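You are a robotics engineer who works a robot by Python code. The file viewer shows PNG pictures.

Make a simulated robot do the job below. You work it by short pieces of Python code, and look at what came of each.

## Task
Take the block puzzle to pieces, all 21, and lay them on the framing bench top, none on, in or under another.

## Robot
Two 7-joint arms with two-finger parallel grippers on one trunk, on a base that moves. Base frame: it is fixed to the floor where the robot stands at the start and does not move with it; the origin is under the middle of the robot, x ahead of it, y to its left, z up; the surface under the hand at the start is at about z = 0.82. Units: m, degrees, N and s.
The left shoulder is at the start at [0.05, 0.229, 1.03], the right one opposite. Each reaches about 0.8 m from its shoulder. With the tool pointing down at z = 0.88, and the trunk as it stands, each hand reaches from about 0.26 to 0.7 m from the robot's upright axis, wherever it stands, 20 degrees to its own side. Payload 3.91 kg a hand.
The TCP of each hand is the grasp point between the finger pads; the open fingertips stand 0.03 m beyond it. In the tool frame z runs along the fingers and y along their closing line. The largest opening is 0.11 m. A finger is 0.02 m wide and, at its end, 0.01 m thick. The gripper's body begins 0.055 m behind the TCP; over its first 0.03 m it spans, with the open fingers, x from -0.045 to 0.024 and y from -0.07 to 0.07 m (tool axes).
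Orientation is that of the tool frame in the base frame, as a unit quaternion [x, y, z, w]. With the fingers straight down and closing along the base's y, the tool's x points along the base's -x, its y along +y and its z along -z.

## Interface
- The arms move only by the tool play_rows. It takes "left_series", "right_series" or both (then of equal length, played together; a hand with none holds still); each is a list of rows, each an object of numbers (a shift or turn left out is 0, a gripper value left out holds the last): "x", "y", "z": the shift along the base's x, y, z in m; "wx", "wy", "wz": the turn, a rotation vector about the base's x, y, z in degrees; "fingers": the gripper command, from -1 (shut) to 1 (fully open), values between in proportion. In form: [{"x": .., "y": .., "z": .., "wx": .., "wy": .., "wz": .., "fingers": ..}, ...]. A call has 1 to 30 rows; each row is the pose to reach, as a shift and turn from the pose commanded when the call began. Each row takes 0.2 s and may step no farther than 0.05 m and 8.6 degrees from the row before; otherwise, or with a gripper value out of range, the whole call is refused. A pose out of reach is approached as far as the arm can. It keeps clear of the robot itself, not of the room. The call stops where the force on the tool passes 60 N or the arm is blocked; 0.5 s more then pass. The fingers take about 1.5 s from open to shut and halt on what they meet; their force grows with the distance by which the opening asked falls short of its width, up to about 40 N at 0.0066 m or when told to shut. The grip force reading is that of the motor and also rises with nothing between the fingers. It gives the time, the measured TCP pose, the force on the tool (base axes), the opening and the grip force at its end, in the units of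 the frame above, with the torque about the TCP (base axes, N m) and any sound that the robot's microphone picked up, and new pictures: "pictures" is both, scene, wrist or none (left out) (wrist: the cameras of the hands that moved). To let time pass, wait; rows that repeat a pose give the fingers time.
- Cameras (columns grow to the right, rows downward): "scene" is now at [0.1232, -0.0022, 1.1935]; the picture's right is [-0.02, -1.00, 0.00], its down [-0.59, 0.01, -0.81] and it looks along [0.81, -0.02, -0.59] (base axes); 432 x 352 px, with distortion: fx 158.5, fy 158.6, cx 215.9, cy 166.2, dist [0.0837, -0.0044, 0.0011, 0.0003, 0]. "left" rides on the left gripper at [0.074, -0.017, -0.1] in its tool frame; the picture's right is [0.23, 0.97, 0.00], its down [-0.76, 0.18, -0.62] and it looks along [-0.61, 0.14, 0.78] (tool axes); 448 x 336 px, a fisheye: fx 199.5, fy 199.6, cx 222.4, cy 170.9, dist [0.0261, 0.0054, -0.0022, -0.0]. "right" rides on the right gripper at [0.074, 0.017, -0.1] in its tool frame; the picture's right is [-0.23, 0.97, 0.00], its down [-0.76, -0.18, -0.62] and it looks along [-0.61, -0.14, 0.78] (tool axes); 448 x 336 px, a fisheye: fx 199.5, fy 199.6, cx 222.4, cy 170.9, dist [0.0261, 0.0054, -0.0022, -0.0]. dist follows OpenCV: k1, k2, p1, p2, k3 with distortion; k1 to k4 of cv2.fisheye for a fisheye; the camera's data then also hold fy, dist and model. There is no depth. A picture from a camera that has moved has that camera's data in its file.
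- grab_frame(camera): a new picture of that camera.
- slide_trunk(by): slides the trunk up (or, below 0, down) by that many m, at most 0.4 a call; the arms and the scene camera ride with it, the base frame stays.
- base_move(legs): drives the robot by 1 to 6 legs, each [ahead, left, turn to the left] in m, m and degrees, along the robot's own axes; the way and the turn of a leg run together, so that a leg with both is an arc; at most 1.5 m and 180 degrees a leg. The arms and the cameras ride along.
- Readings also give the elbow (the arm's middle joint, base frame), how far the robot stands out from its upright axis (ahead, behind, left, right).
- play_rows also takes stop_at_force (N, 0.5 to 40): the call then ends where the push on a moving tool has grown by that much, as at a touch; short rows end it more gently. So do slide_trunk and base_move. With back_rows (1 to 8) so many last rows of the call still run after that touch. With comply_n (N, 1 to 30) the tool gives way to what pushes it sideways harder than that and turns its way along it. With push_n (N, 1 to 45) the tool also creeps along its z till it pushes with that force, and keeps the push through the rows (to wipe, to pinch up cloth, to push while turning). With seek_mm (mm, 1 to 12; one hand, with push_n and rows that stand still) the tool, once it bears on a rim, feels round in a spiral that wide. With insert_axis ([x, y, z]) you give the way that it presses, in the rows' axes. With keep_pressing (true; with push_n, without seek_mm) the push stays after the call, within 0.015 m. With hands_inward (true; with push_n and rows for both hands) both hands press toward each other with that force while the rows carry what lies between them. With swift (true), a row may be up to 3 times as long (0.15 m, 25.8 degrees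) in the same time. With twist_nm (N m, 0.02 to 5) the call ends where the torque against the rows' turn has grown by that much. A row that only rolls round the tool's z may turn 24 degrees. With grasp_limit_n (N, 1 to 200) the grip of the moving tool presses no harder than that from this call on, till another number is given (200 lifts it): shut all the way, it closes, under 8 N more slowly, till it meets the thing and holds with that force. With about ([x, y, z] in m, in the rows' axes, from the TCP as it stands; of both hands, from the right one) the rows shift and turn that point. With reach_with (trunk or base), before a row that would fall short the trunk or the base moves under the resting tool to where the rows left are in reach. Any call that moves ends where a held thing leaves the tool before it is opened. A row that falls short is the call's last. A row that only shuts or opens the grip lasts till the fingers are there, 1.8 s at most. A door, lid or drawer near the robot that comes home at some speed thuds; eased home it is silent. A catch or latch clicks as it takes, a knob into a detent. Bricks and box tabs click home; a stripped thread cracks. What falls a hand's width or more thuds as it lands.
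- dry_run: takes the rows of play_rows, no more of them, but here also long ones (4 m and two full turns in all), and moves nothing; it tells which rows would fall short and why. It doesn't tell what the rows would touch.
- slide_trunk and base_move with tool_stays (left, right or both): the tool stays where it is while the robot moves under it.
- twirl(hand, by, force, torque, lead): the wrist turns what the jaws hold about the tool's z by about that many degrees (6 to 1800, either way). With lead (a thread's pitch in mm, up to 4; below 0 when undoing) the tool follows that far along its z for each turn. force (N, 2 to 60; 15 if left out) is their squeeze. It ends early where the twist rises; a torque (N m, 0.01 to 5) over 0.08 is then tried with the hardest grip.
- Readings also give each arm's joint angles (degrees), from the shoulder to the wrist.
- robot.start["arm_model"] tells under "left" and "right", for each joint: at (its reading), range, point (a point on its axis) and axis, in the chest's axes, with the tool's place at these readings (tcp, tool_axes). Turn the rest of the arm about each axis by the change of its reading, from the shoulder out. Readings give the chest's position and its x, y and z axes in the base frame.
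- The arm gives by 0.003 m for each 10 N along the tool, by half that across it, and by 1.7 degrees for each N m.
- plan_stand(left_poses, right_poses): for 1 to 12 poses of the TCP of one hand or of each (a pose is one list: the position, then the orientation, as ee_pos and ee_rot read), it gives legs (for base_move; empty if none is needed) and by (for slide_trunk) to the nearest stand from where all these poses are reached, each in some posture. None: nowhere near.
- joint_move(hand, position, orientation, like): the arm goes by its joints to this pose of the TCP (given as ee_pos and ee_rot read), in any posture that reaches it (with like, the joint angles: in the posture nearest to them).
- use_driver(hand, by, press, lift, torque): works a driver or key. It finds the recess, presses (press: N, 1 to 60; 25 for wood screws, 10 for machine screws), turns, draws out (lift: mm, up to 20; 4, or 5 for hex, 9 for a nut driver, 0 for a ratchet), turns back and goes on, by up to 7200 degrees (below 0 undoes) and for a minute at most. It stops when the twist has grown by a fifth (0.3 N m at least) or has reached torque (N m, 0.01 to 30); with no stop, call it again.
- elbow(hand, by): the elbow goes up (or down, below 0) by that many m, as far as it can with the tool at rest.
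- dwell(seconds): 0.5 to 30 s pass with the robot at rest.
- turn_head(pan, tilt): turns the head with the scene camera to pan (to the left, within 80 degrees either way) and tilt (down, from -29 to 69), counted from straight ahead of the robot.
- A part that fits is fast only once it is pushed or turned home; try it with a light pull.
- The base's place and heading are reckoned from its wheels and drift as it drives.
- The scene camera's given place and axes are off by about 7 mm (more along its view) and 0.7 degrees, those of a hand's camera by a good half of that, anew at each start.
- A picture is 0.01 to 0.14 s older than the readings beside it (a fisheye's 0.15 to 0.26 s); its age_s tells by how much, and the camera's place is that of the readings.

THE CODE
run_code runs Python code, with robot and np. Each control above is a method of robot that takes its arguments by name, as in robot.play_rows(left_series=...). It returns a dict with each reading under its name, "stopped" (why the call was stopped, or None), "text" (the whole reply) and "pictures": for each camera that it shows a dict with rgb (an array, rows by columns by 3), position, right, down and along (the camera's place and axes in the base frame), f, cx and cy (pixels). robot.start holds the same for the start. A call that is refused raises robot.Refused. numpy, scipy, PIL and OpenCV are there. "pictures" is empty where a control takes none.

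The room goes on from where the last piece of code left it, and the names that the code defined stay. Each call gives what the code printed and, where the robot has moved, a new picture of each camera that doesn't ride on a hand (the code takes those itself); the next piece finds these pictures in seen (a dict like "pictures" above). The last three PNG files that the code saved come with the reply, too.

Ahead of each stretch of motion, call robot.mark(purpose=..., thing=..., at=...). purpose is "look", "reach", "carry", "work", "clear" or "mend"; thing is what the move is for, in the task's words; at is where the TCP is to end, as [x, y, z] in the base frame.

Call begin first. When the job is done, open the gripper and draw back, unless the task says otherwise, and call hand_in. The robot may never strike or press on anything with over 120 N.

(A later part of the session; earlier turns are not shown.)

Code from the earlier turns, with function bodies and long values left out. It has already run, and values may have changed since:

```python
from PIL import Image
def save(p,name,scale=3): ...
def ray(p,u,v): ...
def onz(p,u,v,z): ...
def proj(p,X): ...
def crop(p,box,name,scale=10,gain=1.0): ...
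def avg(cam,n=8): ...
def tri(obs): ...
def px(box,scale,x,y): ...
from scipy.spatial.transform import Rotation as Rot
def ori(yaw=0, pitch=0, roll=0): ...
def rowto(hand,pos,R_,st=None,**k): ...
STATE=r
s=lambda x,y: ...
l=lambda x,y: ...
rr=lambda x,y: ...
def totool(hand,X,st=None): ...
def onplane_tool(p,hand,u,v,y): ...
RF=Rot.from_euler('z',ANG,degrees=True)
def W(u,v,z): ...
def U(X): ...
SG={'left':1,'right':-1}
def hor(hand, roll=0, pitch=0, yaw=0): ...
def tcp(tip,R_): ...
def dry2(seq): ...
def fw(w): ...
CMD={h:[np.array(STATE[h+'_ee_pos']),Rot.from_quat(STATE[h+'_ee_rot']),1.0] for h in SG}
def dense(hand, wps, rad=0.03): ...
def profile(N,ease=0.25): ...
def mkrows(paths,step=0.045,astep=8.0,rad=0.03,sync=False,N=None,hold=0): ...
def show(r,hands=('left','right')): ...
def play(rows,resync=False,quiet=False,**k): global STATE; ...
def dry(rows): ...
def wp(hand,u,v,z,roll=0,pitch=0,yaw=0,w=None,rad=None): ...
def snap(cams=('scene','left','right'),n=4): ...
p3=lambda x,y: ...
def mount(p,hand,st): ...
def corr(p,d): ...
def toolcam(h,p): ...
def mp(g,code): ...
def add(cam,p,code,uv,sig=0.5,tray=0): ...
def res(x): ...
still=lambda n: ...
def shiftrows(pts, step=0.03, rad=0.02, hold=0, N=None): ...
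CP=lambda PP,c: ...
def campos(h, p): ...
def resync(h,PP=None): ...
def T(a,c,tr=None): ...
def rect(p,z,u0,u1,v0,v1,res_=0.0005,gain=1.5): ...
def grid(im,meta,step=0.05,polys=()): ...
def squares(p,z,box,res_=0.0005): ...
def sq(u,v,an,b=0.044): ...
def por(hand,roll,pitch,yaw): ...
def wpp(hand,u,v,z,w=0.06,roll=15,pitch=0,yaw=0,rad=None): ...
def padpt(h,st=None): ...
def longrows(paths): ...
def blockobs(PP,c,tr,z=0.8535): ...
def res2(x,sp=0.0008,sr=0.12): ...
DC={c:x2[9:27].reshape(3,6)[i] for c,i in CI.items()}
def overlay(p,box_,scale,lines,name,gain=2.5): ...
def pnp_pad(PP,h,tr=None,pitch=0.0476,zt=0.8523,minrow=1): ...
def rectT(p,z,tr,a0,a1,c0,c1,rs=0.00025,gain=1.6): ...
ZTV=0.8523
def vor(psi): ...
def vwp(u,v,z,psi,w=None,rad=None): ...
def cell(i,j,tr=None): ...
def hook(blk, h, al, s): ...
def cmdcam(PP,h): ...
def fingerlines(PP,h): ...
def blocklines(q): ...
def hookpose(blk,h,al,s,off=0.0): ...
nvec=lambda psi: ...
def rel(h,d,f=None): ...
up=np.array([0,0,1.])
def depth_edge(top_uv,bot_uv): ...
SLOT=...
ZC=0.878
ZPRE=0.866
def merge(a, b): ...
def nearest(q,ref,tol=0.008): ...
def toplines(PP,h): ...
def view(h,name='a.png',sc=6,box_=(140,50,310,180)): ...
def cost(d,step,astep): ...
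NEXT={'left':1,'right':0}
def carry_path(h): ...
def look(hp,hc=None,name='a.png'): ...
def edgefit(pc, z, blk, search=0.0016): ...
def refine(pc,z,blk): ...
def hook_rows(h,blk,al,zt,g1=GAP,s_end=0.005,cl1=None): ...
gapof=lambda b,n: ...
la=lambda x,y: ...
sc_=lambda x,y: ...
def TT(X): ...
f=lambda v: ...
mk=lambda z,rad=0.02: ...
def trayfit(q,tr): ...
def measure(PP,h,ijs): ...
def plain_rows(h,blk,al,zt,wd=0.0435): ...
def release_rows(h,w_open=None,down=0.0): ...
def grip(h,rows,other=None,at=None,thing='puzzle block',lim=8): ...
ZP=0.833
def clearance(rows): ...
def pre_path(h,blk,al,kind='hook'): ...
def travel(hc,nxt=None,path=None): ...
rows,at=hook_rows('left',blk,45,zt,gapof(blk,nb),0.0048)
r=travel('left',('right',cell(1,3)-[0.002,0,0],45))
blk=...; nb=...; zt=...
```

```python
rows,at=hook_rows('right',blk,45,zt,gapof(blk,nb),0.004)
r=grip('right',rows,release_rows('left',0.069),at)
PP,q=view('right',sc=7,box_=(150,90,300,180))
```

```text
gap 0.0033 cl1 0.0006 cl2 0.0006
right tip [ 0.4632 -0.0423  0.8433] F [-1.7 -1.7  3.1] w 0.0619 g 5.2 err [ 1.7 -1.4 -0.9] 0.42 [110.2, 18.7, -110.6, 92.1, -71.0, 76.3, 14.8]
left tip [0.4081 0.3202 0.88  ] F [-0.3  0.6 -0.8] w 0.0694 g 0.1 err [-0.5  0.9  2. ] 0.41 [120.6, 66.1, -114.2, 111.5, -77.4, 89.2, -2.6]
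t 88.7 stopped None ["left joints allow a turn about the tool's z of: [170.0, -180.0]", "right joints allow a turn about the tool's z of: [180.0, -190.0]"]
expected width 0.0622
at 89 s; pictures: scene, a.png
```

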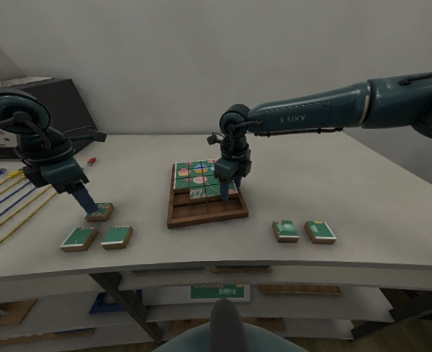

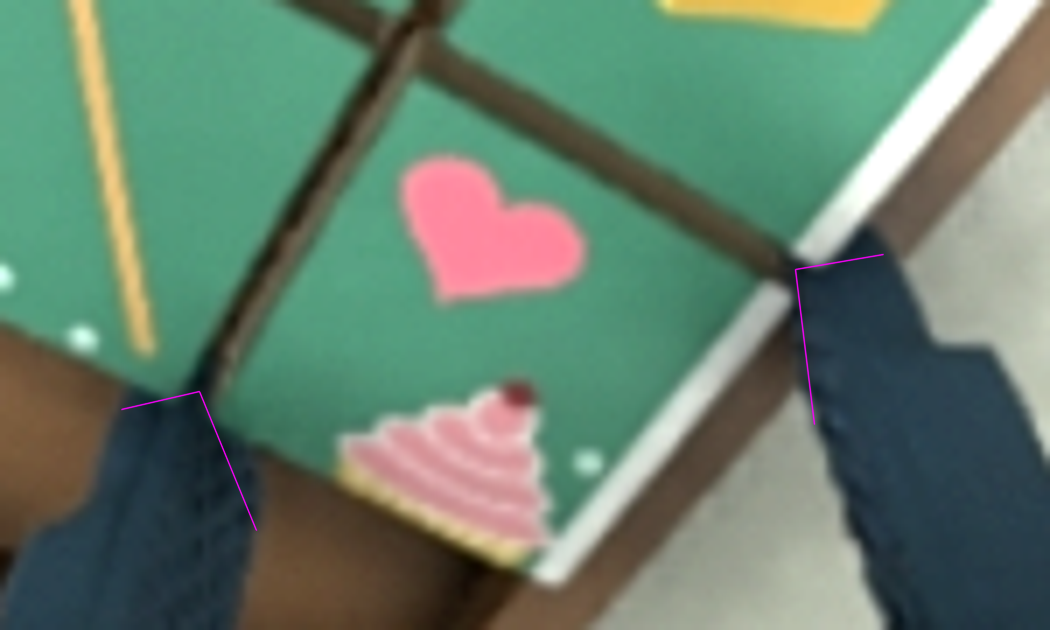

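```python
r=travel('right',('left',cell(1,1.5),0,'pair'))
if r:
    PP,q=look('left','right')
    (b1,b2),zt,tr=measure(PP,'left',[(1,1),(1,2)])
```

```text
13 every row is in reach clearance 0.132
right tip [ 0.4118 -0.246   0.8317] F [ 0.1 -0.2  2.5] w 0.0619 g 4.7 err [ 3.2 -1.8 -1.1] 0.17 [118.3, 56.0, -119.9, 115.1, -78.3, 78.4, 9.2]
left tip [0.4538 0.0336 0.8666] F [-0.1 -0.3 -0.2] w 0.1062 g 0.1 err [-0.2 -1.   0.6] 0.34 [115.2, 15.3, -111.9, 91.0, -65.2, 76.1, 76.2]
t 91.7 stopped None ["left joints allow a turn about the tool's z of: [250.0, -120.0]", "right joints allow a turn about the tool's z of: [160.0, -180.0]"]
[[ 0.5587 -0.0214  8.185   0.0438  0.0436]
 [ 0.5523  0.0255  8.0591  0.0435  0.0434]
 [ 0.5124 -0.0275  7.9072  0.0438  0.0436]
 [ 0.5058  0.0191  8.0171  0.0436  0.0434]
 [ 0.4993  0.0657  8.1301  0.0435  0.0434]
 [ 0.4929  0.1112  7.9435  0.0437  0.0435]]
(1, 1) edges [0.4521 0.0584 7.8695] [0.0431 0.0436] slack [ 0.9 -0.3]
(1, 2) edges [0.4586 0.012  8.2408] [0.0433 0.0428] slack [0.5 0.7]
size 0.043 dz -0.0015 tray [0.502  0.0419 8.4   ] 6
at 92 s; pictures: scene, a.png
```

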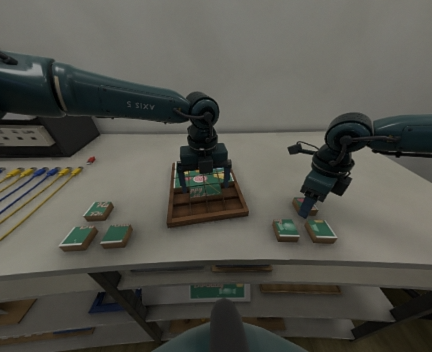

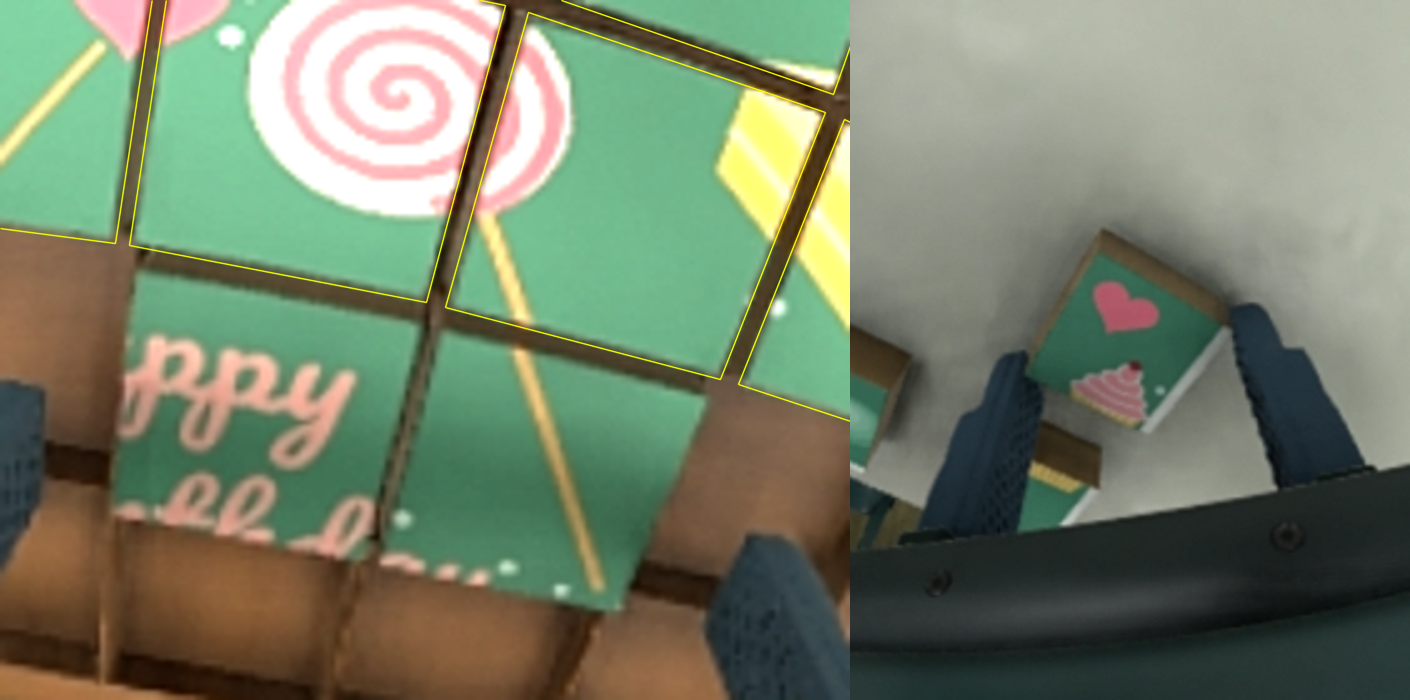

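```python
blk=(b1+b2)/2; blk[2]=8.1
rows,at=plain_rows('left',blk,0,zt,0.0895)
r=grip('left',rows,release_rows('right',0.069),at,'pair of puzzle blocks',lim=15)
robot.mark(purpose="carry",thing="pair of puzzle blocks",at=[float(a) for a in W(0.413,0.213,ZP+0.03)])
r=play({'left':[rel('left',up*z) for z in (0.0015,0.0035,0.006,0.008)]})
PP=snap(n=3)
crop(PP['left'],(120,60,340,185),'a.png',5,2)
crop(PP['scene'],(160,170,255,232),'b.png',10,2.2)
```

```text
left tip [0.4559 0.034  0.8444] F [ 0.2 -2.7  3. ] w 0.0886 g 12.1 err [ 0.4 -1.   1.4] 0.46 [113.1, 15.4, -113.0, 91.7, -67.2, 73.6, 76.2]
right tip [ 0.4109 -0.2457  0.8765] F [-0.3  0.1  0.3] w 0.0685 g 0.0 err [ 2.3 -1.4 -1.5] 0.17 [122.3, 56.1, -116.3, 113.9, -73.5, 84.3, 8.3]
t 98.9 stopped None ["left joints allow a turn about the tool's z of: [250.0, -120.0]", "right joints allow a turn about the tool's z of: [170.0, -180.0]"]
expected width 0.0895
left tip [0.4564 0.0339 0.8516] F [-0.2 -3.6 -3.1] w 0.0881 g 12.4 err [ 1.  -1.4  0.6] 0.12 [113.7, 15.3, -112.6, 91.4, -66.7, 74.6, 76.0]
t 100.4 stopped None ["left joints allow a turn about the tool's z of: [250.0, -120.0]"]
at 104 s; pictures: scene, a.png, b.png
```

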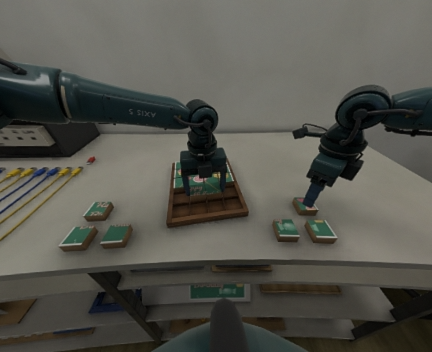

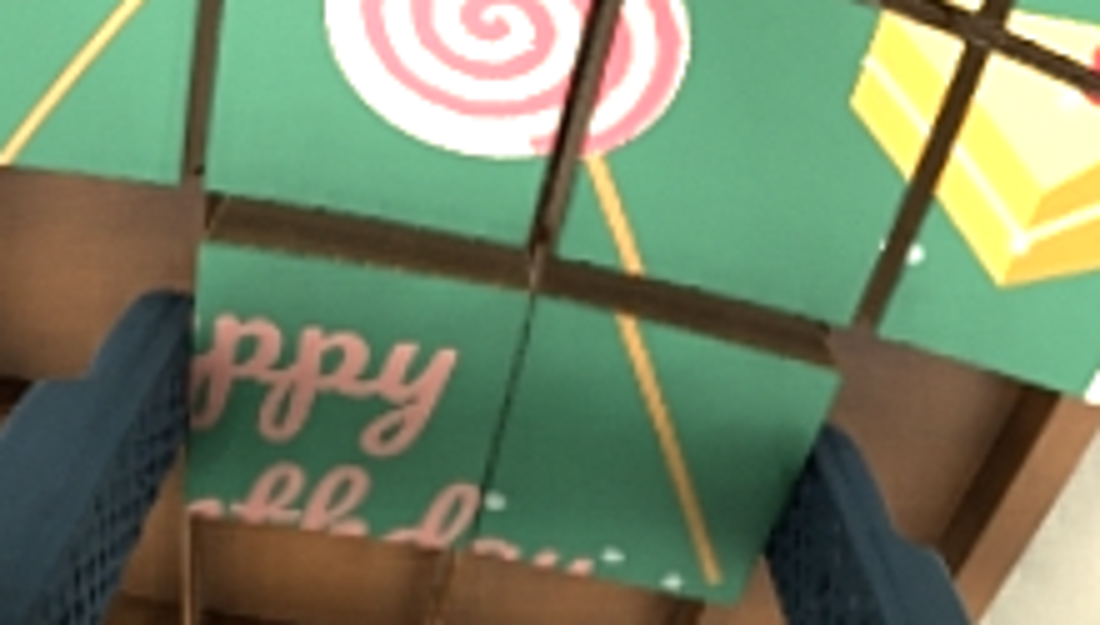

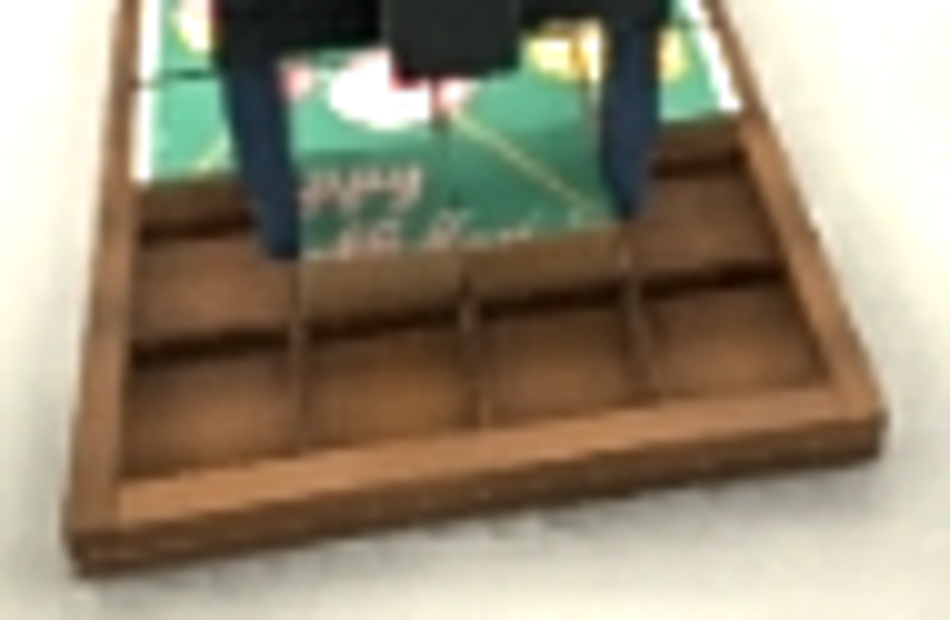

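```python
d=np.array(STATE['left_wrist_force'])*[1,1,0]*0.00042
r=play({'left':[rel('left',d+up*z) for z in (0.0005,0.002,0.004,0.006)]})
PP=snap(n=2)
crop(PP['left'],(120,60,340,185),'a.png',4,2)
crop(PP['scene'],(160,170,255,232),'b.png',10,2.2)
```

```text
left tip [0.4559 0.0327 0.8578] F [-0.7  0.1 -1. ] w 0.087 g 12.2 err [ 0.7 -1.   0.8] 0.27 [114.1, 15.1, -112.1, 90.8, -66.2, 75.6, 75.8]
t 107.8 stopped None ["left joints allow a turn about the tool's z of: [250.0, -120.0]"]
at 110 s; pictures: scene, a.png, b.png
```

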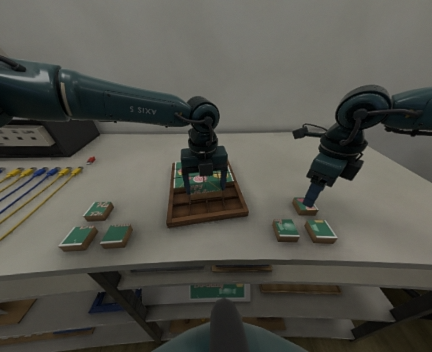

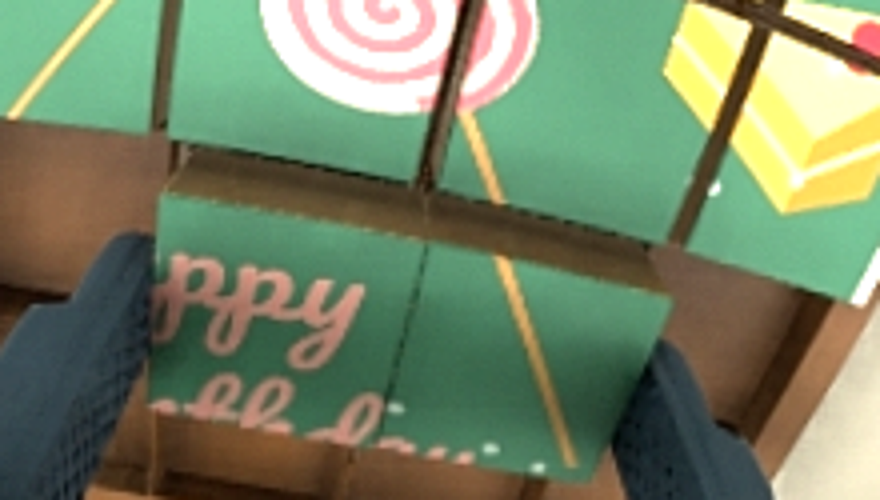

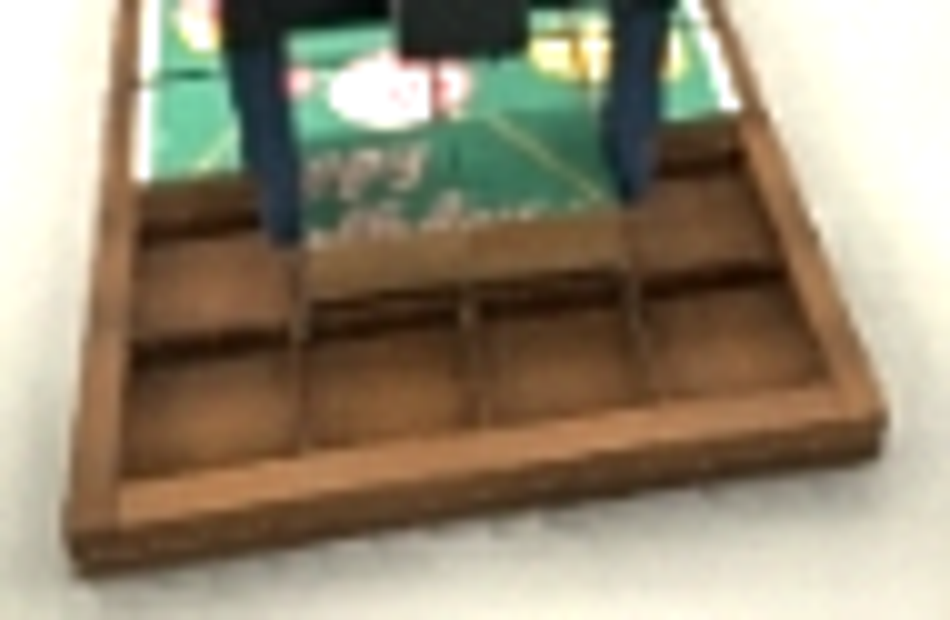

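```python
p0=CMD['left'][0]
path=[(np.array([p0[0],p0[1],ZC+0.032]),CMD['left'][1],None,0.012),vwp(0.486,0.257,ZC+0.002,0,None,0.02),vwp(0.486,0.257,ZP-0.0005,0)]
SLOT['left']=[SLOT['left'][k] for k in (0,1,2,4,5,3,6,7,8,9)]; NEXT['left']=5
r=travel('left',('right',cell(2,3)-[0.002,0,0],45),path)
if r:
    PP,q=look('right','left')
    (blk,nb,nb2),zt,tr=measure(PP,'right',[(2,3),(2,2),(3,3)])
```

```text
12 every row is in reach clearance 0.114
left tip [0.4858 0.2555 0.8328] F [-0.6 -0.  -0.1] w 0.087 g 11.9 err [-0.3 -1.4  0.3] 0.17 [113.4, 46.1, -118.6, 95.4, -74.6, 77.7, 43.2]
right tip [ 0.5064 -0.037   0.8641] F [ 0.  -0.2 -0.2] w 0.0637 g 0.0 err [ 3.4  1.4 -1.9] 0.44 [110.2, 14.9, -109.8, 79.8, -68.3, 80.0, 6.9]
t 115.5 stopped None ["left joints allow a turn about the tool's z of: [210.0, -130.0]", "right joints allow a turn about the tool's z of: [180.0, -180.0]"]
[[ 0.605  -0.0167  8.387   0.0447  0.0444]
 [ 0.5575 -0.0234  8.8807  0.0444  0.0448]
 [ 0.5506  0.0239  8.2128  0.0447  0.0447]
 [ 0.51   -0.0299  8.7462  0.0447  0.0445]
 [ 0.5027  0.017   9.0579  0.0448  0.045 ]
 [ 0.4957  0.0646  8.3787  0.0448  0.0447]
 [ 0.4888  0.1113  8.1301  0.0451  0.0445]]
(2, 3) mask [ 0.5103 -0.0298  8.5154] [0.0438 0.0445] slack [0.2 0.5]
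(2, 2) mask [0.5031 0.0169 8.697 ] [0.0438 0.0439] slack [-0.  -0.1]
(3, 3) mask [ 0.5575 -0.0232  8.797 ] [0.0436 0.0446] slack [0.1 0.2]
size 0.0441 dz 0.0008 tray [0.4997 0.0406 8.4   ] 7
at 119 s; pictures: scene, a.png
```

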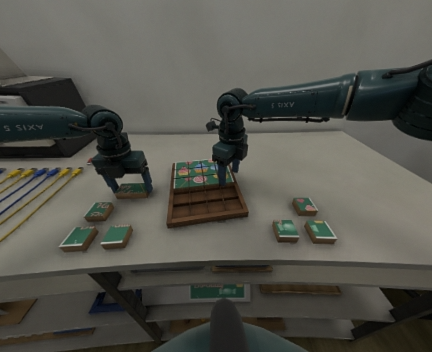

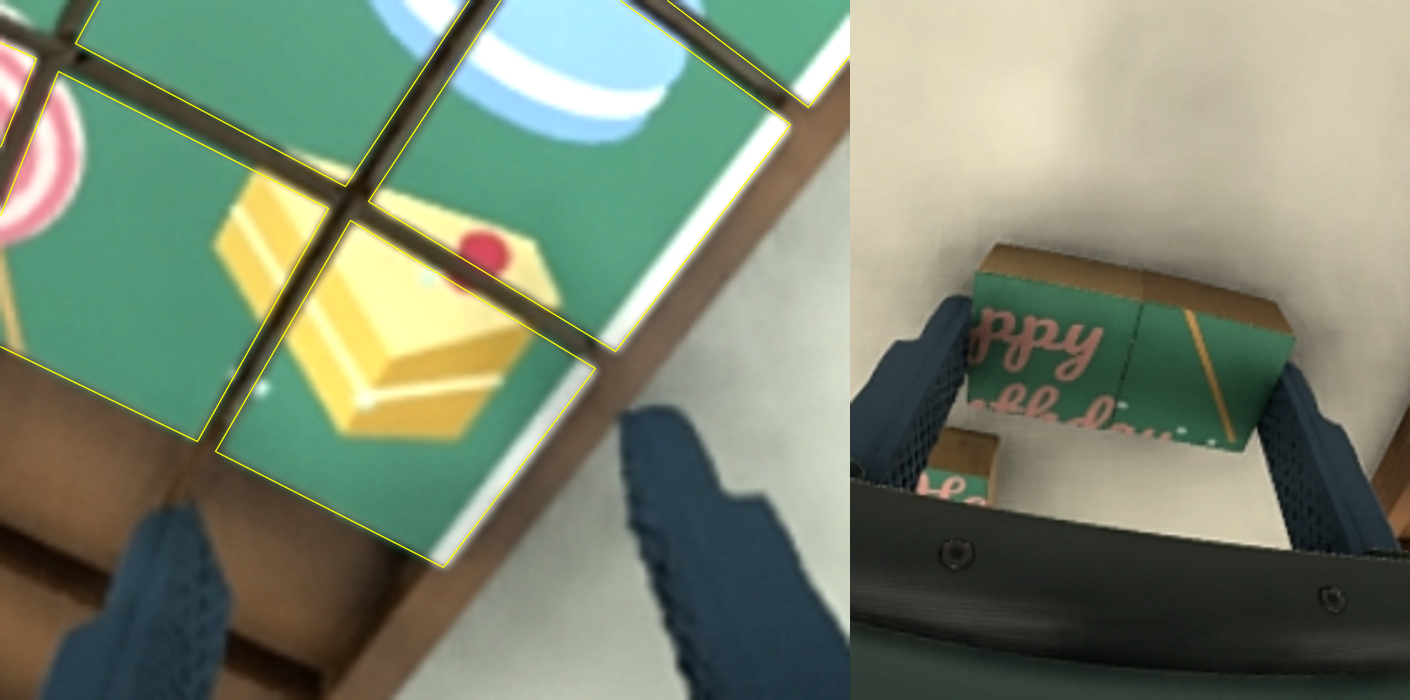

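```python
def offset_rows(h,first,wps,**k):
    # rows 'first', then a path that starts where they end
    e=first[-1]; keep=list(CMD[h]); d=np.array([e['x'],e['y'],e['z']])
    CMD[h][0]=keep[0]+d; CMD[h][2]=e.get('fingers',keep[2])
    rows=mkrows({h:wps},**k)[h]; CMD[h][:]=keep
    for q_ in rows: q_['x']+=d[0];q_['y']+=d[1];q_['z']+=d[2]
    return first+rows
def sep_rows(h,u,v_c,down=0.0008):
    sg=SG[h]; f=fw(0.099); z0=-up*down; v1=v_c+sg*0.022
    first=[rel(h,z0),rel(h,z0,f),rel(h,z0,f)]
    wps=[vwp(u,v_c,0.856,0,0.099,0.008),vwp(u,v1,0.858,-sg*90,0.058,0.008),vwp(u,v1,0.830,-sg*90,0.058)]
    return {h:offset_rows(h,first,wps,step=0.012,astep=8.4)}
lrows=sep_rows('left',0.486,0.257)
rows,at=hook_rows('right',blk,45,zt,gapof(blk,nb),0.0042)
n=len(lrows['left']); rows['right']=[rel('right',up*0) for _ in range(0)]+rows['right']
allr=merge(rows,lrows); print(n,dry(allr),clearance(allr))
# the right hand shuts as soon as it is in place; the left in the last row
k=len(rows['right'])
for q_ in allr['right'][k:]: q_['fingers']=-1
allr={h:v+[dict(v[-1])] for h,v in allr.items()}; allr['left'][-1]['fingers']=-1
robot.mark(purpose="reach",thing="puzzle blocks",at=[float(a) for a in at])
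r=play(allr,grasp_limit_n=8)
PP,q=view('right',sc=6,box_=(150,90,300,180))
crop(snap(('left',),2)['left'],(110,30,334,200),'b.png',3,1.7)
```

```text
gap 0.0034 cl1 0.0007 cl2 0.0008
22 every row is in reach 0.147
right tip [ 0.5082 -0.0362  0.843 ] F [ 0.8 -2.4  1.1] w 0.0618 g 5.2 err [ 0.6 -2.2 -2.3] 0.58 [108.2, 13.9, -110.6, 78.9, -69.6, 78.5, 7.0]
left tip [0.4864 0.2795 0.8315] F [-0.2 -0.2 -0.4] w 0.0435 g 8.7 err [0.4 0.3 1.5] 0.34 [109.7, 50.0, -113.5, 95.1, -78.2, 81.1, -48.6]
t 127.2 stopped None ["left joints allow a turn about the tool's z of: [120.0, -230.0]", "right joints allow a turn about the tool's z of: [180.0, -180.0]"]
at 127 s; pictures: scene, a.png, b.png
```

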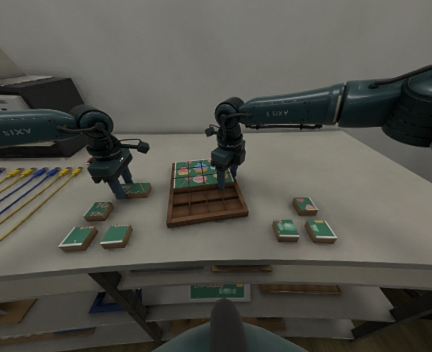

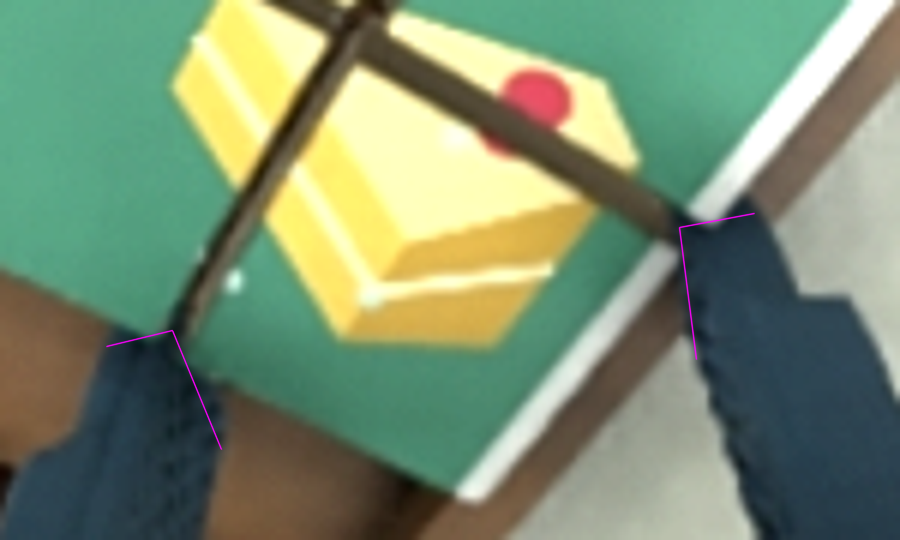

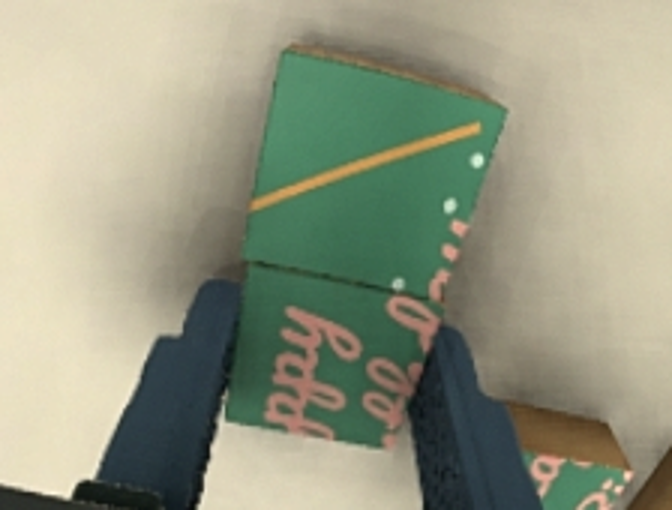

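```python
def shift_then(h,nxt):
    s_=RF.apply([0,SG[h]*0.036,0]); f=fw(0.056)
    first=[rel(h,s_*a_+up*z) for a_,z in ((0.08,0.002),(0.35,0.004),(0.72,0.004),(0.95,0.002),(1,0.0002))]+[rel(h,s_,f) for _ in range(3)]
    p=CMD[h][0]+s_
    wps=[(np.array([p[0],p[1],0.895]),CMD[h][1],None,0.012)]+pre_path(*nxt)
    rows=offset_rows(h,first,wps,step=None)
    fo=wps[1][2]
    for q_ in rows[len(first)+4:]: q_['fingers']=fo
    return {h:rows}
lrows=shift_then('left',('left',cell(2,0),45))
path=carry_path('right'); rrows=mkrows({'right':path},step=None)
for q_ in rrows['right']: q_.pop('fingers')
allr=merge(rrows,lrows); t=dry(allr); print(len(allr['left']),t,clearance(allr))
if t.startswith('every'):
    robot.mark(purpose="carry",thing="puzzle blocks",at=[float(a) for a in path[-1][0]])
    r=play(allr)
    PP,q=look('left','right')
    (blk,nb,nb2),zt,tr=measure(PP,'left',[(2,0),(2,1),(3,0)])
```

```text
22 every row is in reach 0.149
right tip [ 0.4104 -0.1647  0.832 ] F [ 0.  -0.6  3.4] w 0.0618 g 5.9 err [ 1.6 -0.3 -0.8] 0.41 [116.0, 42.5, -117.0, 114.4, -76.3, 74.5, 21.1]
left tip [0.4816 0.1176 0.8659] F [-0.6 -0.   0. ] w 0.0632 g 0.1 err [-0.1 -1.6 -0.1] 0.17 [113.3, 27.5, -111.7, 92.0, -69.4, 79.6, 21.7]
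t 132.0 stopped None ["left joints allow a turn about the tool's z of: [190.0, -160.0]", "right joints allow a turn about the tool's z of: [160.0, -190.0]"]
[[0.5861 0.1263 8.8807 0.0436 0.0436]
 [0.5461 0.0732 8.1301 0.0434 0.0434]
 [0.5398 0.1196 7.7652 0.0433 0.0437]
 [0.5065 0.0201 8.2971 0.0435 0.0436]
 [0.4999 0.0668 8.3439 0.0433 0.0431]
 [0.4938 0.1124 8.455  0.0428 0.0433]]
(2, 0) mask [0.4931 0.1126 8.3356] [0.0431 0.0451] slack [ 0.7 -0.7]
(2, 1) mask [0.4994 0.0667 8.2957] [0.0434 0.0436] slack [0.3 0.8]
(3, 0) mask [0.5398 0.12   8.0619] [0.0432 0.0435] slack [ 0.2 -0.1]
size 0.0431 dz -0.0015 tray [0.5028 0.0422 8.4   ] 6
at 132 s; pictures: scene, a.png
```

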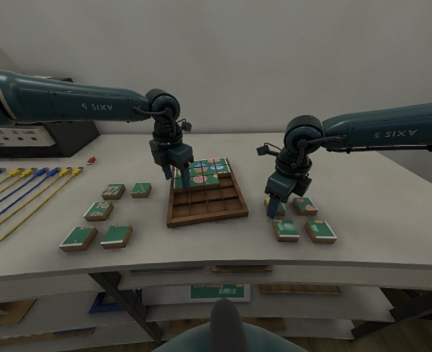

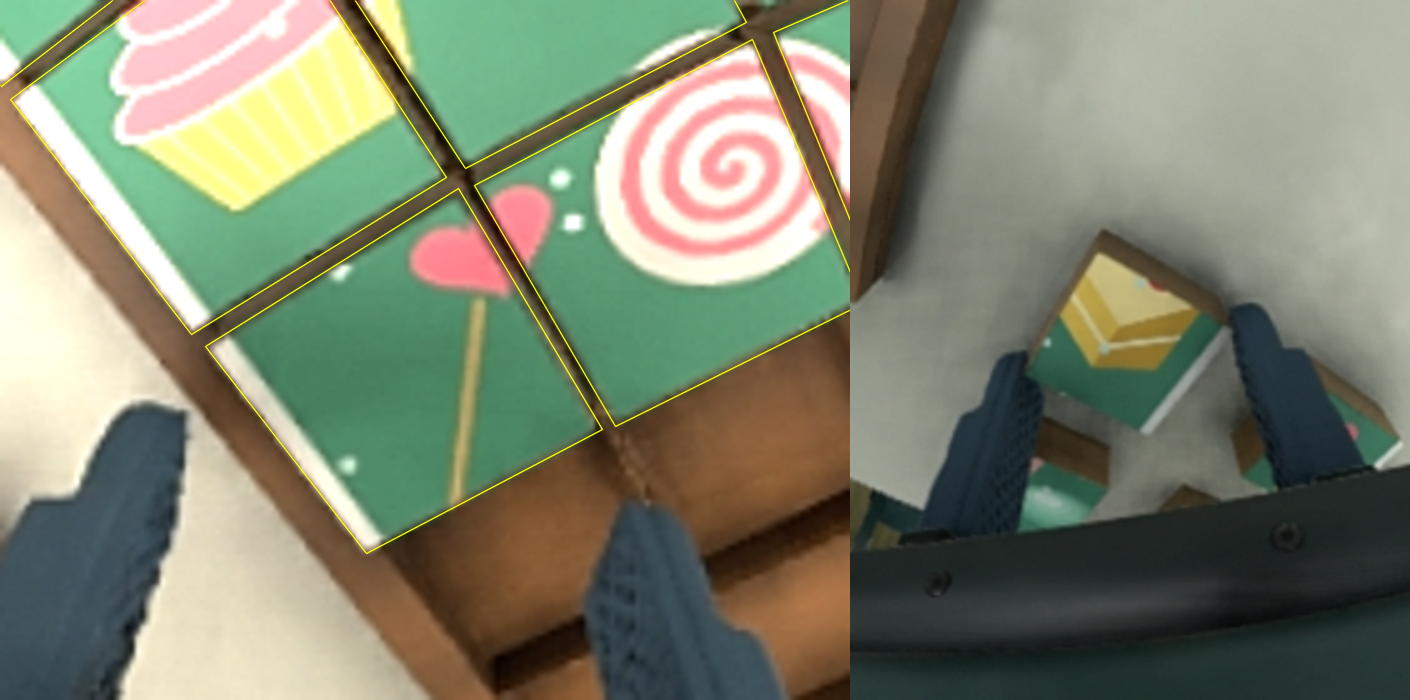

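```python
rows,at=hook_rows('left',blk,45,zt+0.0005,gapof(blk,nb),0.0042)
r=grip('left',rows,release_rows('right',0.069),at)
PP,q=view('left',sc=6,box_=(150,90,300,180))
```

```text
gap 0.0025 cl1 0.0005 cl2 0.0005
left tip [0.4885 0.1151 0.8441] F [-2.9  1.9 -0.1] w 0.0612 g 7.8 err [-0.3 -0.6  0.6] 0.49 [111.5, 25.9, -113.6, 90.3, -70.1, 77.2, 20.9]
right tip [ 0.4092 -0.1644  0.8763] F [ 0.1 -0.5  0.2] w 0.0684 g 0.1 err [ 0.4  0.1 -1.7] 0.41 [121.3, 42.7, -114.9, 113.3, -70.4, 79.1, 19.2]
t 134.6 stopped None ["left joints allow a turn about the tool's z of: [190.0, -160.0]", "right joints allow a turn about the tool's z of: [160.0, -190.0]"]
expected width 0.0622
at 135 s; pictures: scene, a.png
```

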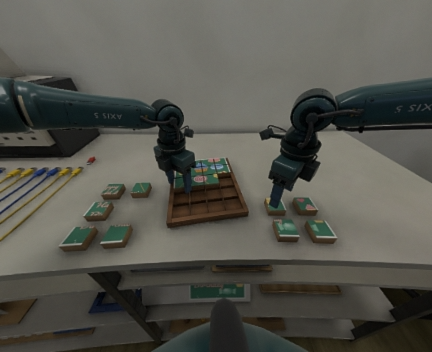

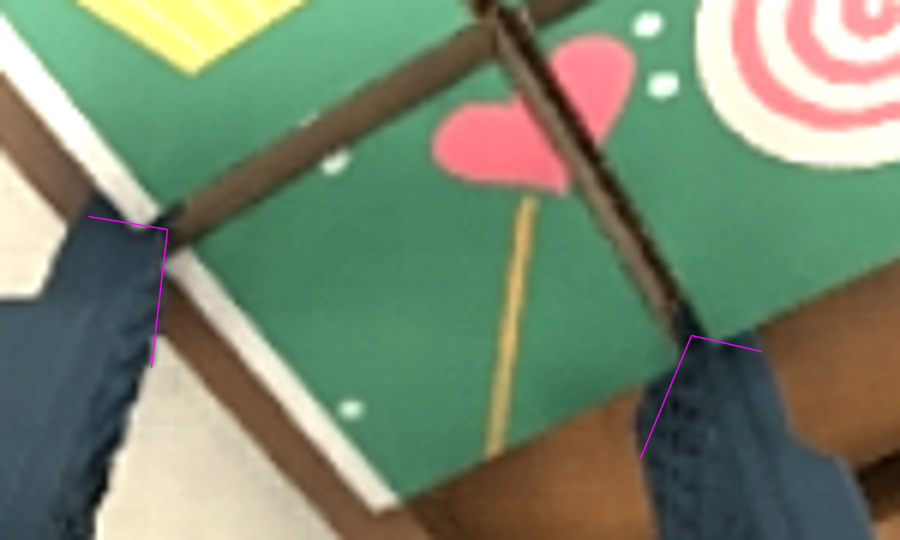

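```python
Sx=corr(avg('scene',3),DC['scene'])
im,meta=rect(Sx,0.8405,0.27,0.70,-0.33,0.42,0.00075)
Image.fromarray(grid(im,meta,0.1,[sq(u,v,0) for h in SG for u,v in SLOT[h]])).save('b.png')
print(SLOT['left'][NEXT['left']],SLOT['right'][NEXT['right']])
```

```text
(0.41300000000000003, 0.235) (0.486, -0.24)
at 135 s; pictures: b.png
```

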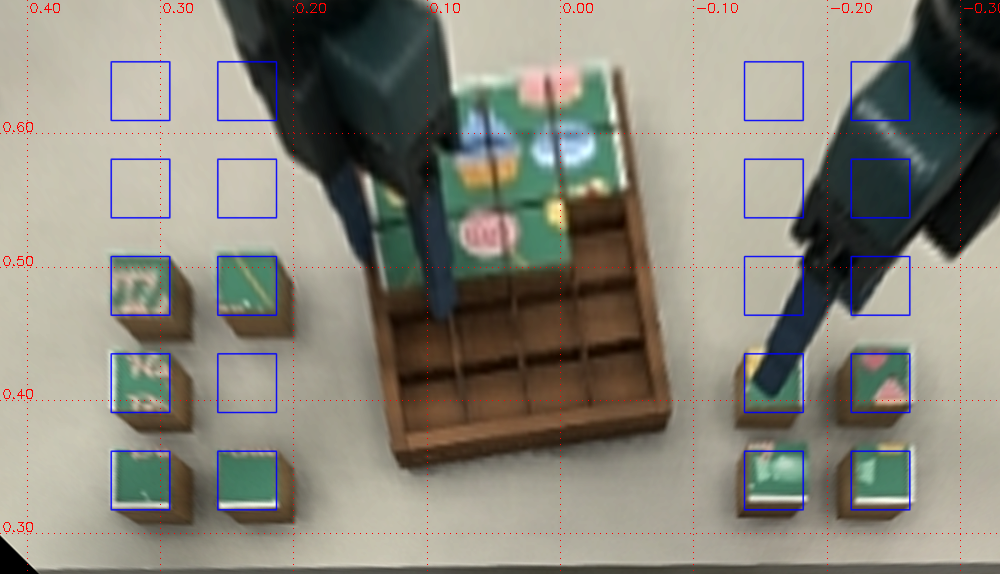

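```python
r=travel('left',('right',cell(2,1.5)-[0.002,0,0],0,'pair'))
if r:
    PP,q=look('right','left')
    (b1,b2),zt,tr=measure(PP,'right',[(2,1),(2,2)])
```

```text
12 every row is in reach clearance 0.053
left tip [0.4094 0.2389 0.8321] F [ 0.1 -0.1 -0.1] w 0.0612 g 7.9 err [ 0.9 -0.6 -0.7] 0.41 [116.0, 53.9, -117.1, 114.8, -78.4, 78.9, 11.1]
right tip [0.5018 0.0427 0.8638] F [ 0.2  0.4 -0.4] w 0.1065 g 0.0 err [ 2.5  1.1 -2.2] 0.41 [111.2, 0.6, -112.4, 68.8, -62.2, 78.6, 53.3]
t 137.4 stopped None ["left joints allow a turn about the tool's z of: [180.0, -160.0]", "right joints allow a turn about the tool's z of: [130.0, -230.0]"]
[[ 0.5911  0.0778  8.5087  0.0436  0.0436]
 [ 0.5837  0.1243  8.7853  0.0438  0.0439]
 [ 0.558  -0.0223  8.7812  0.044   0.0437]
 [ 0.5514  0.0243  8.4712  0.0439  0.0437]
 [ 0.544   0.0709  8.3103  0.0442  0.044 ]
 [ 0.5375  0.1173  8.3929  0.0443  0.044 ]]
(2, 1) edges [0.4972 0.0633 8.8244] [0.0438 0.0443] slack [ 0.3 -0.8]
(2, 2) edges [0.5039 0.0173 8.9305] [0.0435 0.0438] slack [0.3 0.5]
size 0.0434 dz -0.0008 tray [0.5002 0.0404 8.4   ] 6
at 137 s; pictures: scene, a.png
```

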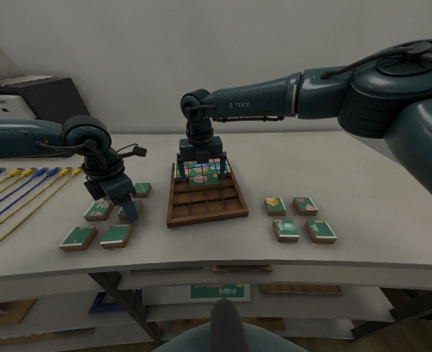

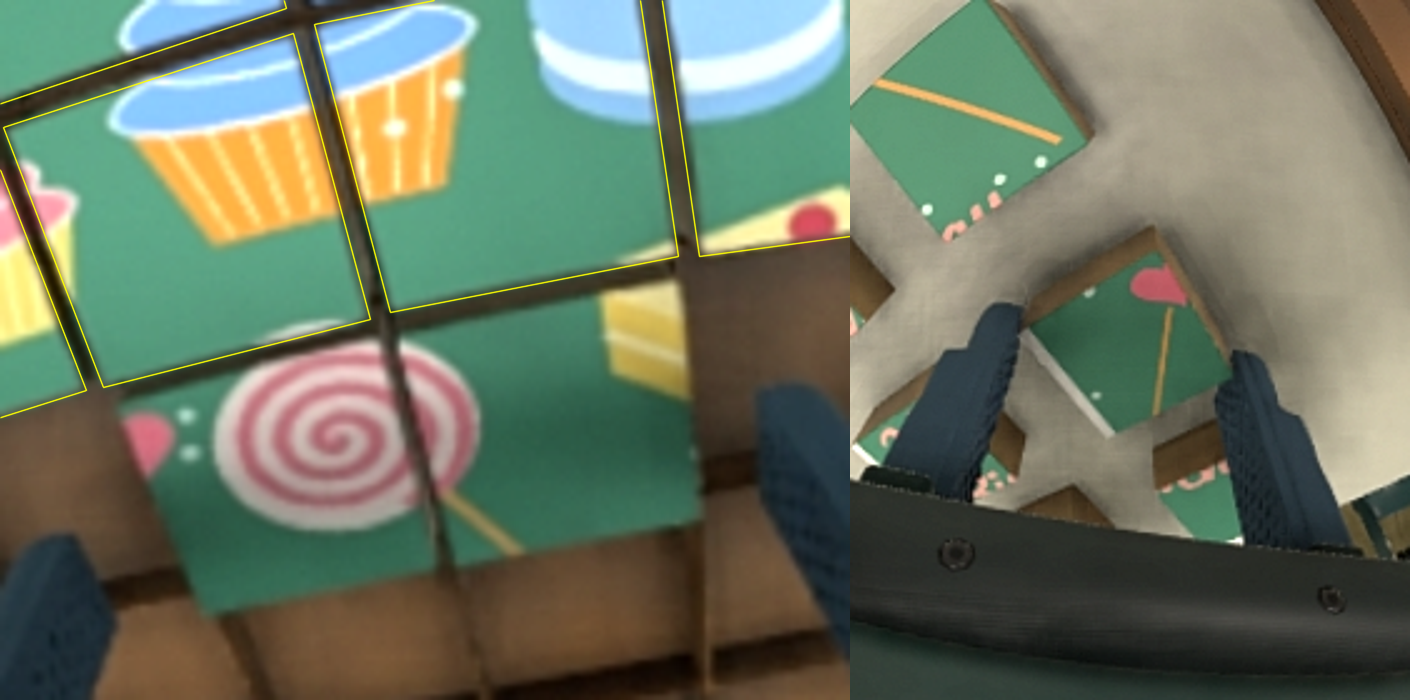

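```python
blk=(b1+b2)/2; blk[2]=8.6
rows,at=plain_rows('right',blk,0,ZTV+0.0003,0.0886)
r=grip('right',rows,release_rows('left',0.069),at,'pair of puzzle blocks',lim=14)
if abs(STATE['right_width']-0.0886)<0.002:
    F=np.array(STATE['right_wrist_force'])*[1,1,0]; d=F*0.0005 if np.linalg.norm(F)>1.0 else F*0
    robot.mark(purpose="carry",thing="pair of puzzle blocks",at=[float(a) for a in W(0.49,-0.182,ZP+0.03)])
    r=play({'right':[rel('right',d+up*z) for z in (0.001,0.003,0.0055,0.008,0.0105,0.013,0.015)]})
PP=snap(n=2)
crop(PP['right'],(110,60,330,185),'a.png',4,2)
crop(PP['scene'],(160,155,255,232),'b.png',8,2.2)
```

```text
right tip [0.5014 0.0416 0.8441] F [-0.1  2.1  4. ] w 0.0891 g 11.2 err [ 0.8  1.3 -0.7] 0.41 [109.3, 0.7, -113.3, 69.2, -63.4, 76.8, 53.5]
left tip [0.409  0.2383 0.8793] F [ 1.   0.1 -0.2] w 0.0694 g 0.0 err [ 0.5 -1.1  1.3] 0.29 [121.2, 53.5, -114.8, 113.4, -72.9, 84.1, 9.7]
t 144.5 stopped None ["left joints allow a turn about the tool's z of: [180.0, -170.0]", "right joints allow a turn about the tool's z of: [130.0, -230.0]"]
expected width 0.0886
right tip [0.5022 0.0437 0.8595] F [ 0.5  0.4 -1.2] w 0.0872 g 11.6 err [ 1.9  2.3 -0.3] 0.33 [110.3, 0.3, -112.4, 67.9, -62.5, 78.7, 52.9]
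t 146.6 stopped None ["right joints allow a turn about the tool's z of: [130.0, -230.0]"]
at 149 s; pictures: scene, a.png, b.png
```

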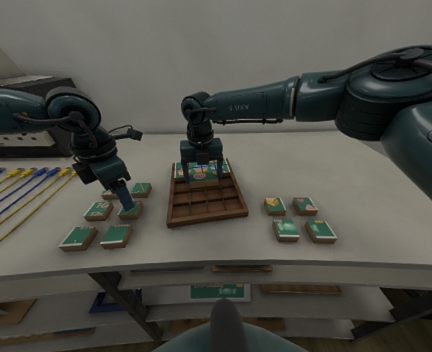

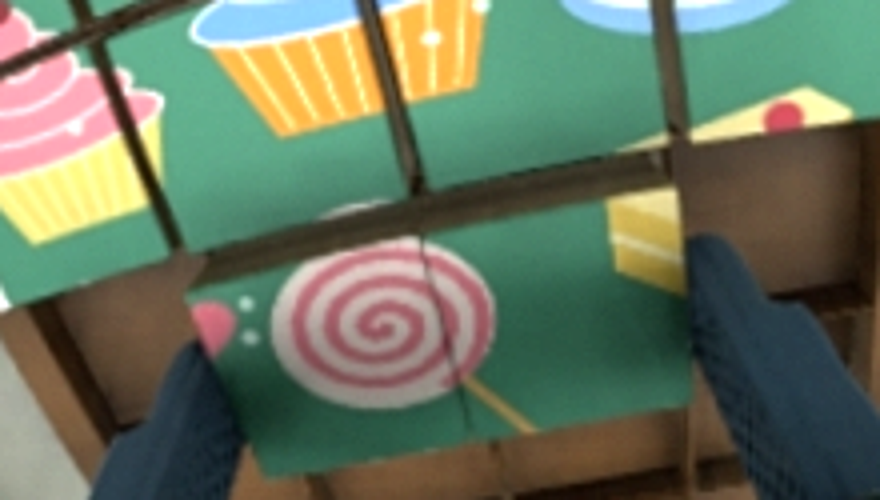

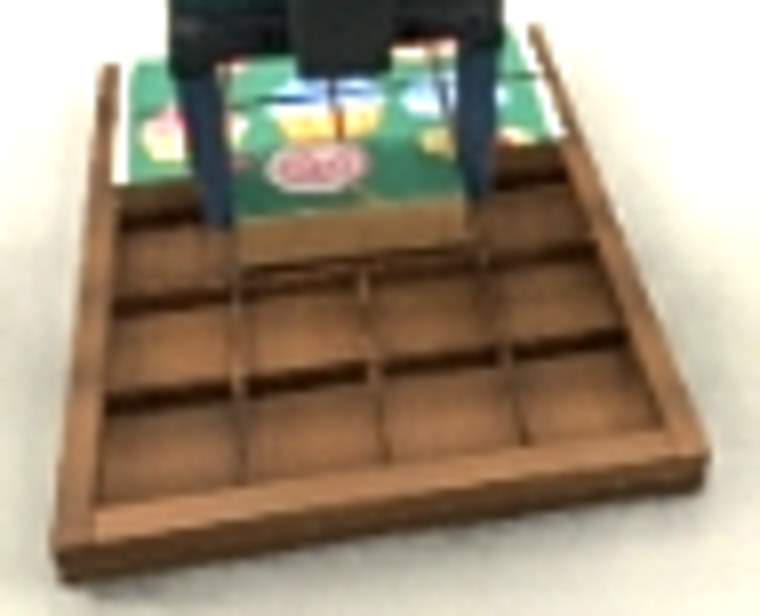

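```python
p0=CMD['right'][0]
path=[(np.array([p0[0],p0[1],ZC+0.032]),CMD['right'][1],None,0.012),vwp(0.486,-0.182,ZC+0.002,0,None,0.02),vwp(0.486,-0.182,ZP,0)]
NEXT['right']=6
r=travel('right',('left',cell(3,0)+[0.001,0.001,0],45),path)
if r:
    PP,q=look('left','right')
    (blk,nb,nb2),zt,tr=measure(PP,'left',[(3,0),(3,1),(4,0)])
```

```text
12 every row is in reach clearance 0.05
right tip [ 0.4889 -0.1822  0.8325] F [-1.1 -0.7  3.9] w 0.0872 g 11.6 err [ 2.7 -0.4 -0.5] 0.47 [116.3, 36.3, -122.2, 95.8, -70.2, 72.9, 51.3]
left tip [0.5295 0.1273 0.8649] F [-0.3  0.1 -0.4] w 0.0635 g 0.1 err [-0.4  0.1 -1.1] 0.17 [110.9, 23.4, -112.2, 78.6, -68.4, 81.5, 12.7]
t 153.9 stopped None ["left joints allow a turn about the tool's z of: [180.0, -170.0]", "right joints allow a turn about the tool's z of: [130.0, -220.0]"]
[[ 0.5941  0.0796  8.5556  0.0438  0.044 ]
 [ 0.5867  0.1266  8.8807  0.044   0.0441]
 [ 0.5602 -0.0219  8.7114  0.0443  0.0446]
 [ 0.5536  0.0257  8.3439  0.0444  0.0443]
 [ 0.5463  0.0726  8.3374  0.0437  0.0438]
 [ 0.5403  0.1191  8.858   0.0431  0.0439]]
(3, 0) mask [0.5401 0.1191 8.4497] [0.0434 0.0452] slack [ 0.5 -0.8]
(3, 1) mask [0.5461 0.0727 8.2596] [0.0436 0.0439] slack [-0.3  0.2]
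(4, 0) mask [0.5868 0.1267 8.686 ] [0.0436 0.0435] slack [ 0. -0.]
size 0.0436 dz -0.0005 tray [0.5027 0.0419 8.4   ] 6
at 157 s; pictures: scene, a.png
```

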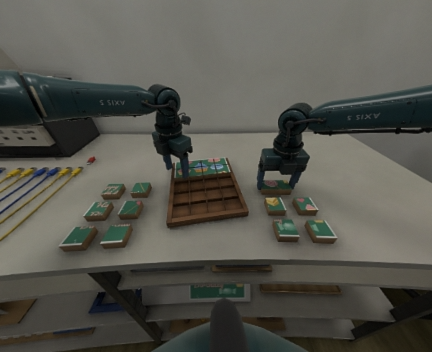

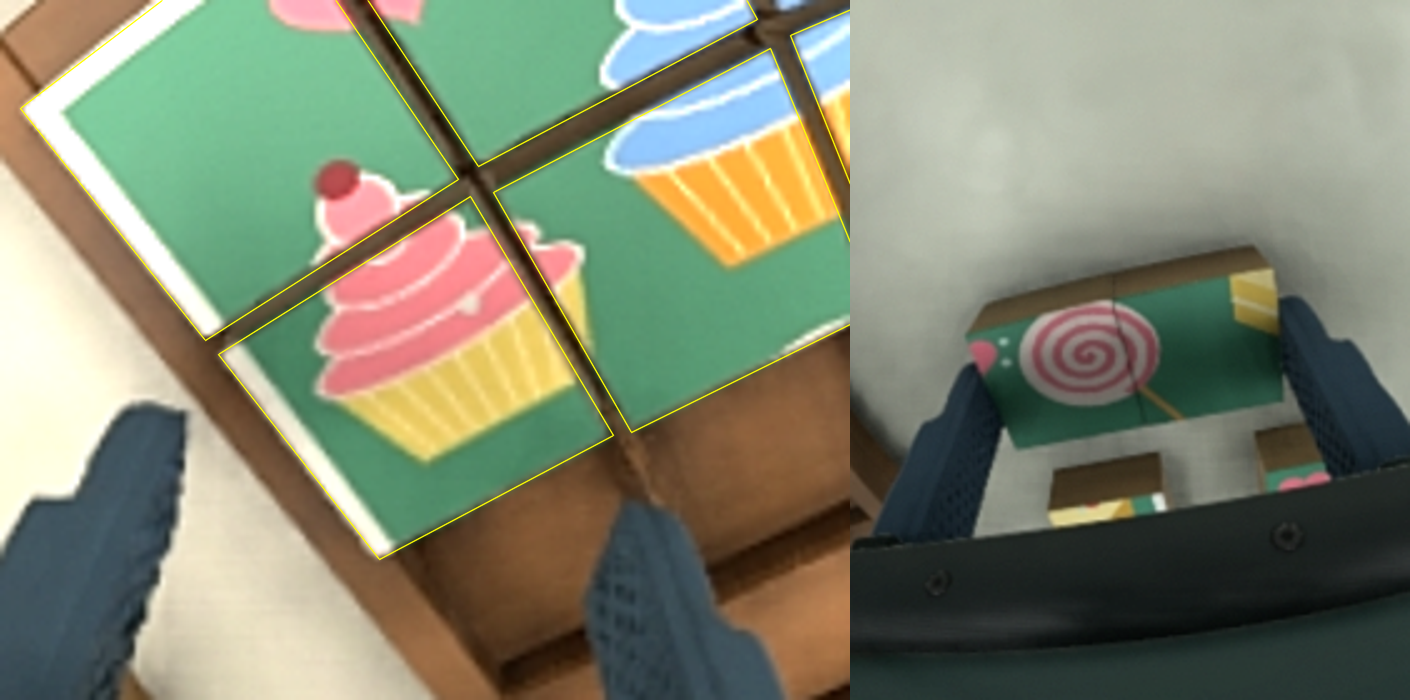

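```python
rrows=sep_rows('right',0.486,-0.182,down=-0.001)
rows,at=hook_rows('left',blk,45,zt,gapof(blk,nb),0.004)
k=len(rows['left']); allr=merge(rows,rrows); t=dry(allr); print(len(allr['left']),t,clearance(allr))
for q_ in allr['left'][k:]: q_['fingers']=-1
allr={h:v+[dict(v[-1])] for h,v in allr.items()}; allr['right'][-1]['fingers']=-1
if t.startswith('every'):
    robot.mark(purpose="reach",thing="puzzle blocks",at=[float(a) for a in at])
    r=play(allr,grasp_limit_n=8)
    PP,q=view('left',sc=6,box_=(150,90,300,180))
    crop(snap(('right',),2)['right'],(110,30,334,200),'b.png',3,1.7)
```

```text
gap 0.003 cl1 0.0006 cl2 0.0006
22 every row is in reach 0.152
left tip [0.5354 0.1227 0.8446] F [-3.2  2.6  0.6] w 0.0614 g 7.8 err [-0.4  0.4  0.6] 0.16 [108.3, 22.2, -112.8, 77.3, -69.8, 79.3, 12.8]
right tip [ 0.4882 -0.2041  0.8288] F [ 0.4 -0.3  0.1] w 0.0437 g 6.4 err [ 2.1 -0.4 -1.2] 0.36 [110.5, 41.9, -114.8, 96.4, -76.0, 77.5, -39.7]
t 165.2 stopped None ["left joints allow a turn about the tool's z of: [180.0, -170.0]", "right joints allow a turn about the tool's z of: [220.0, -130.0]"]
at 165 s; pictures: scene, a.png, b.png
```

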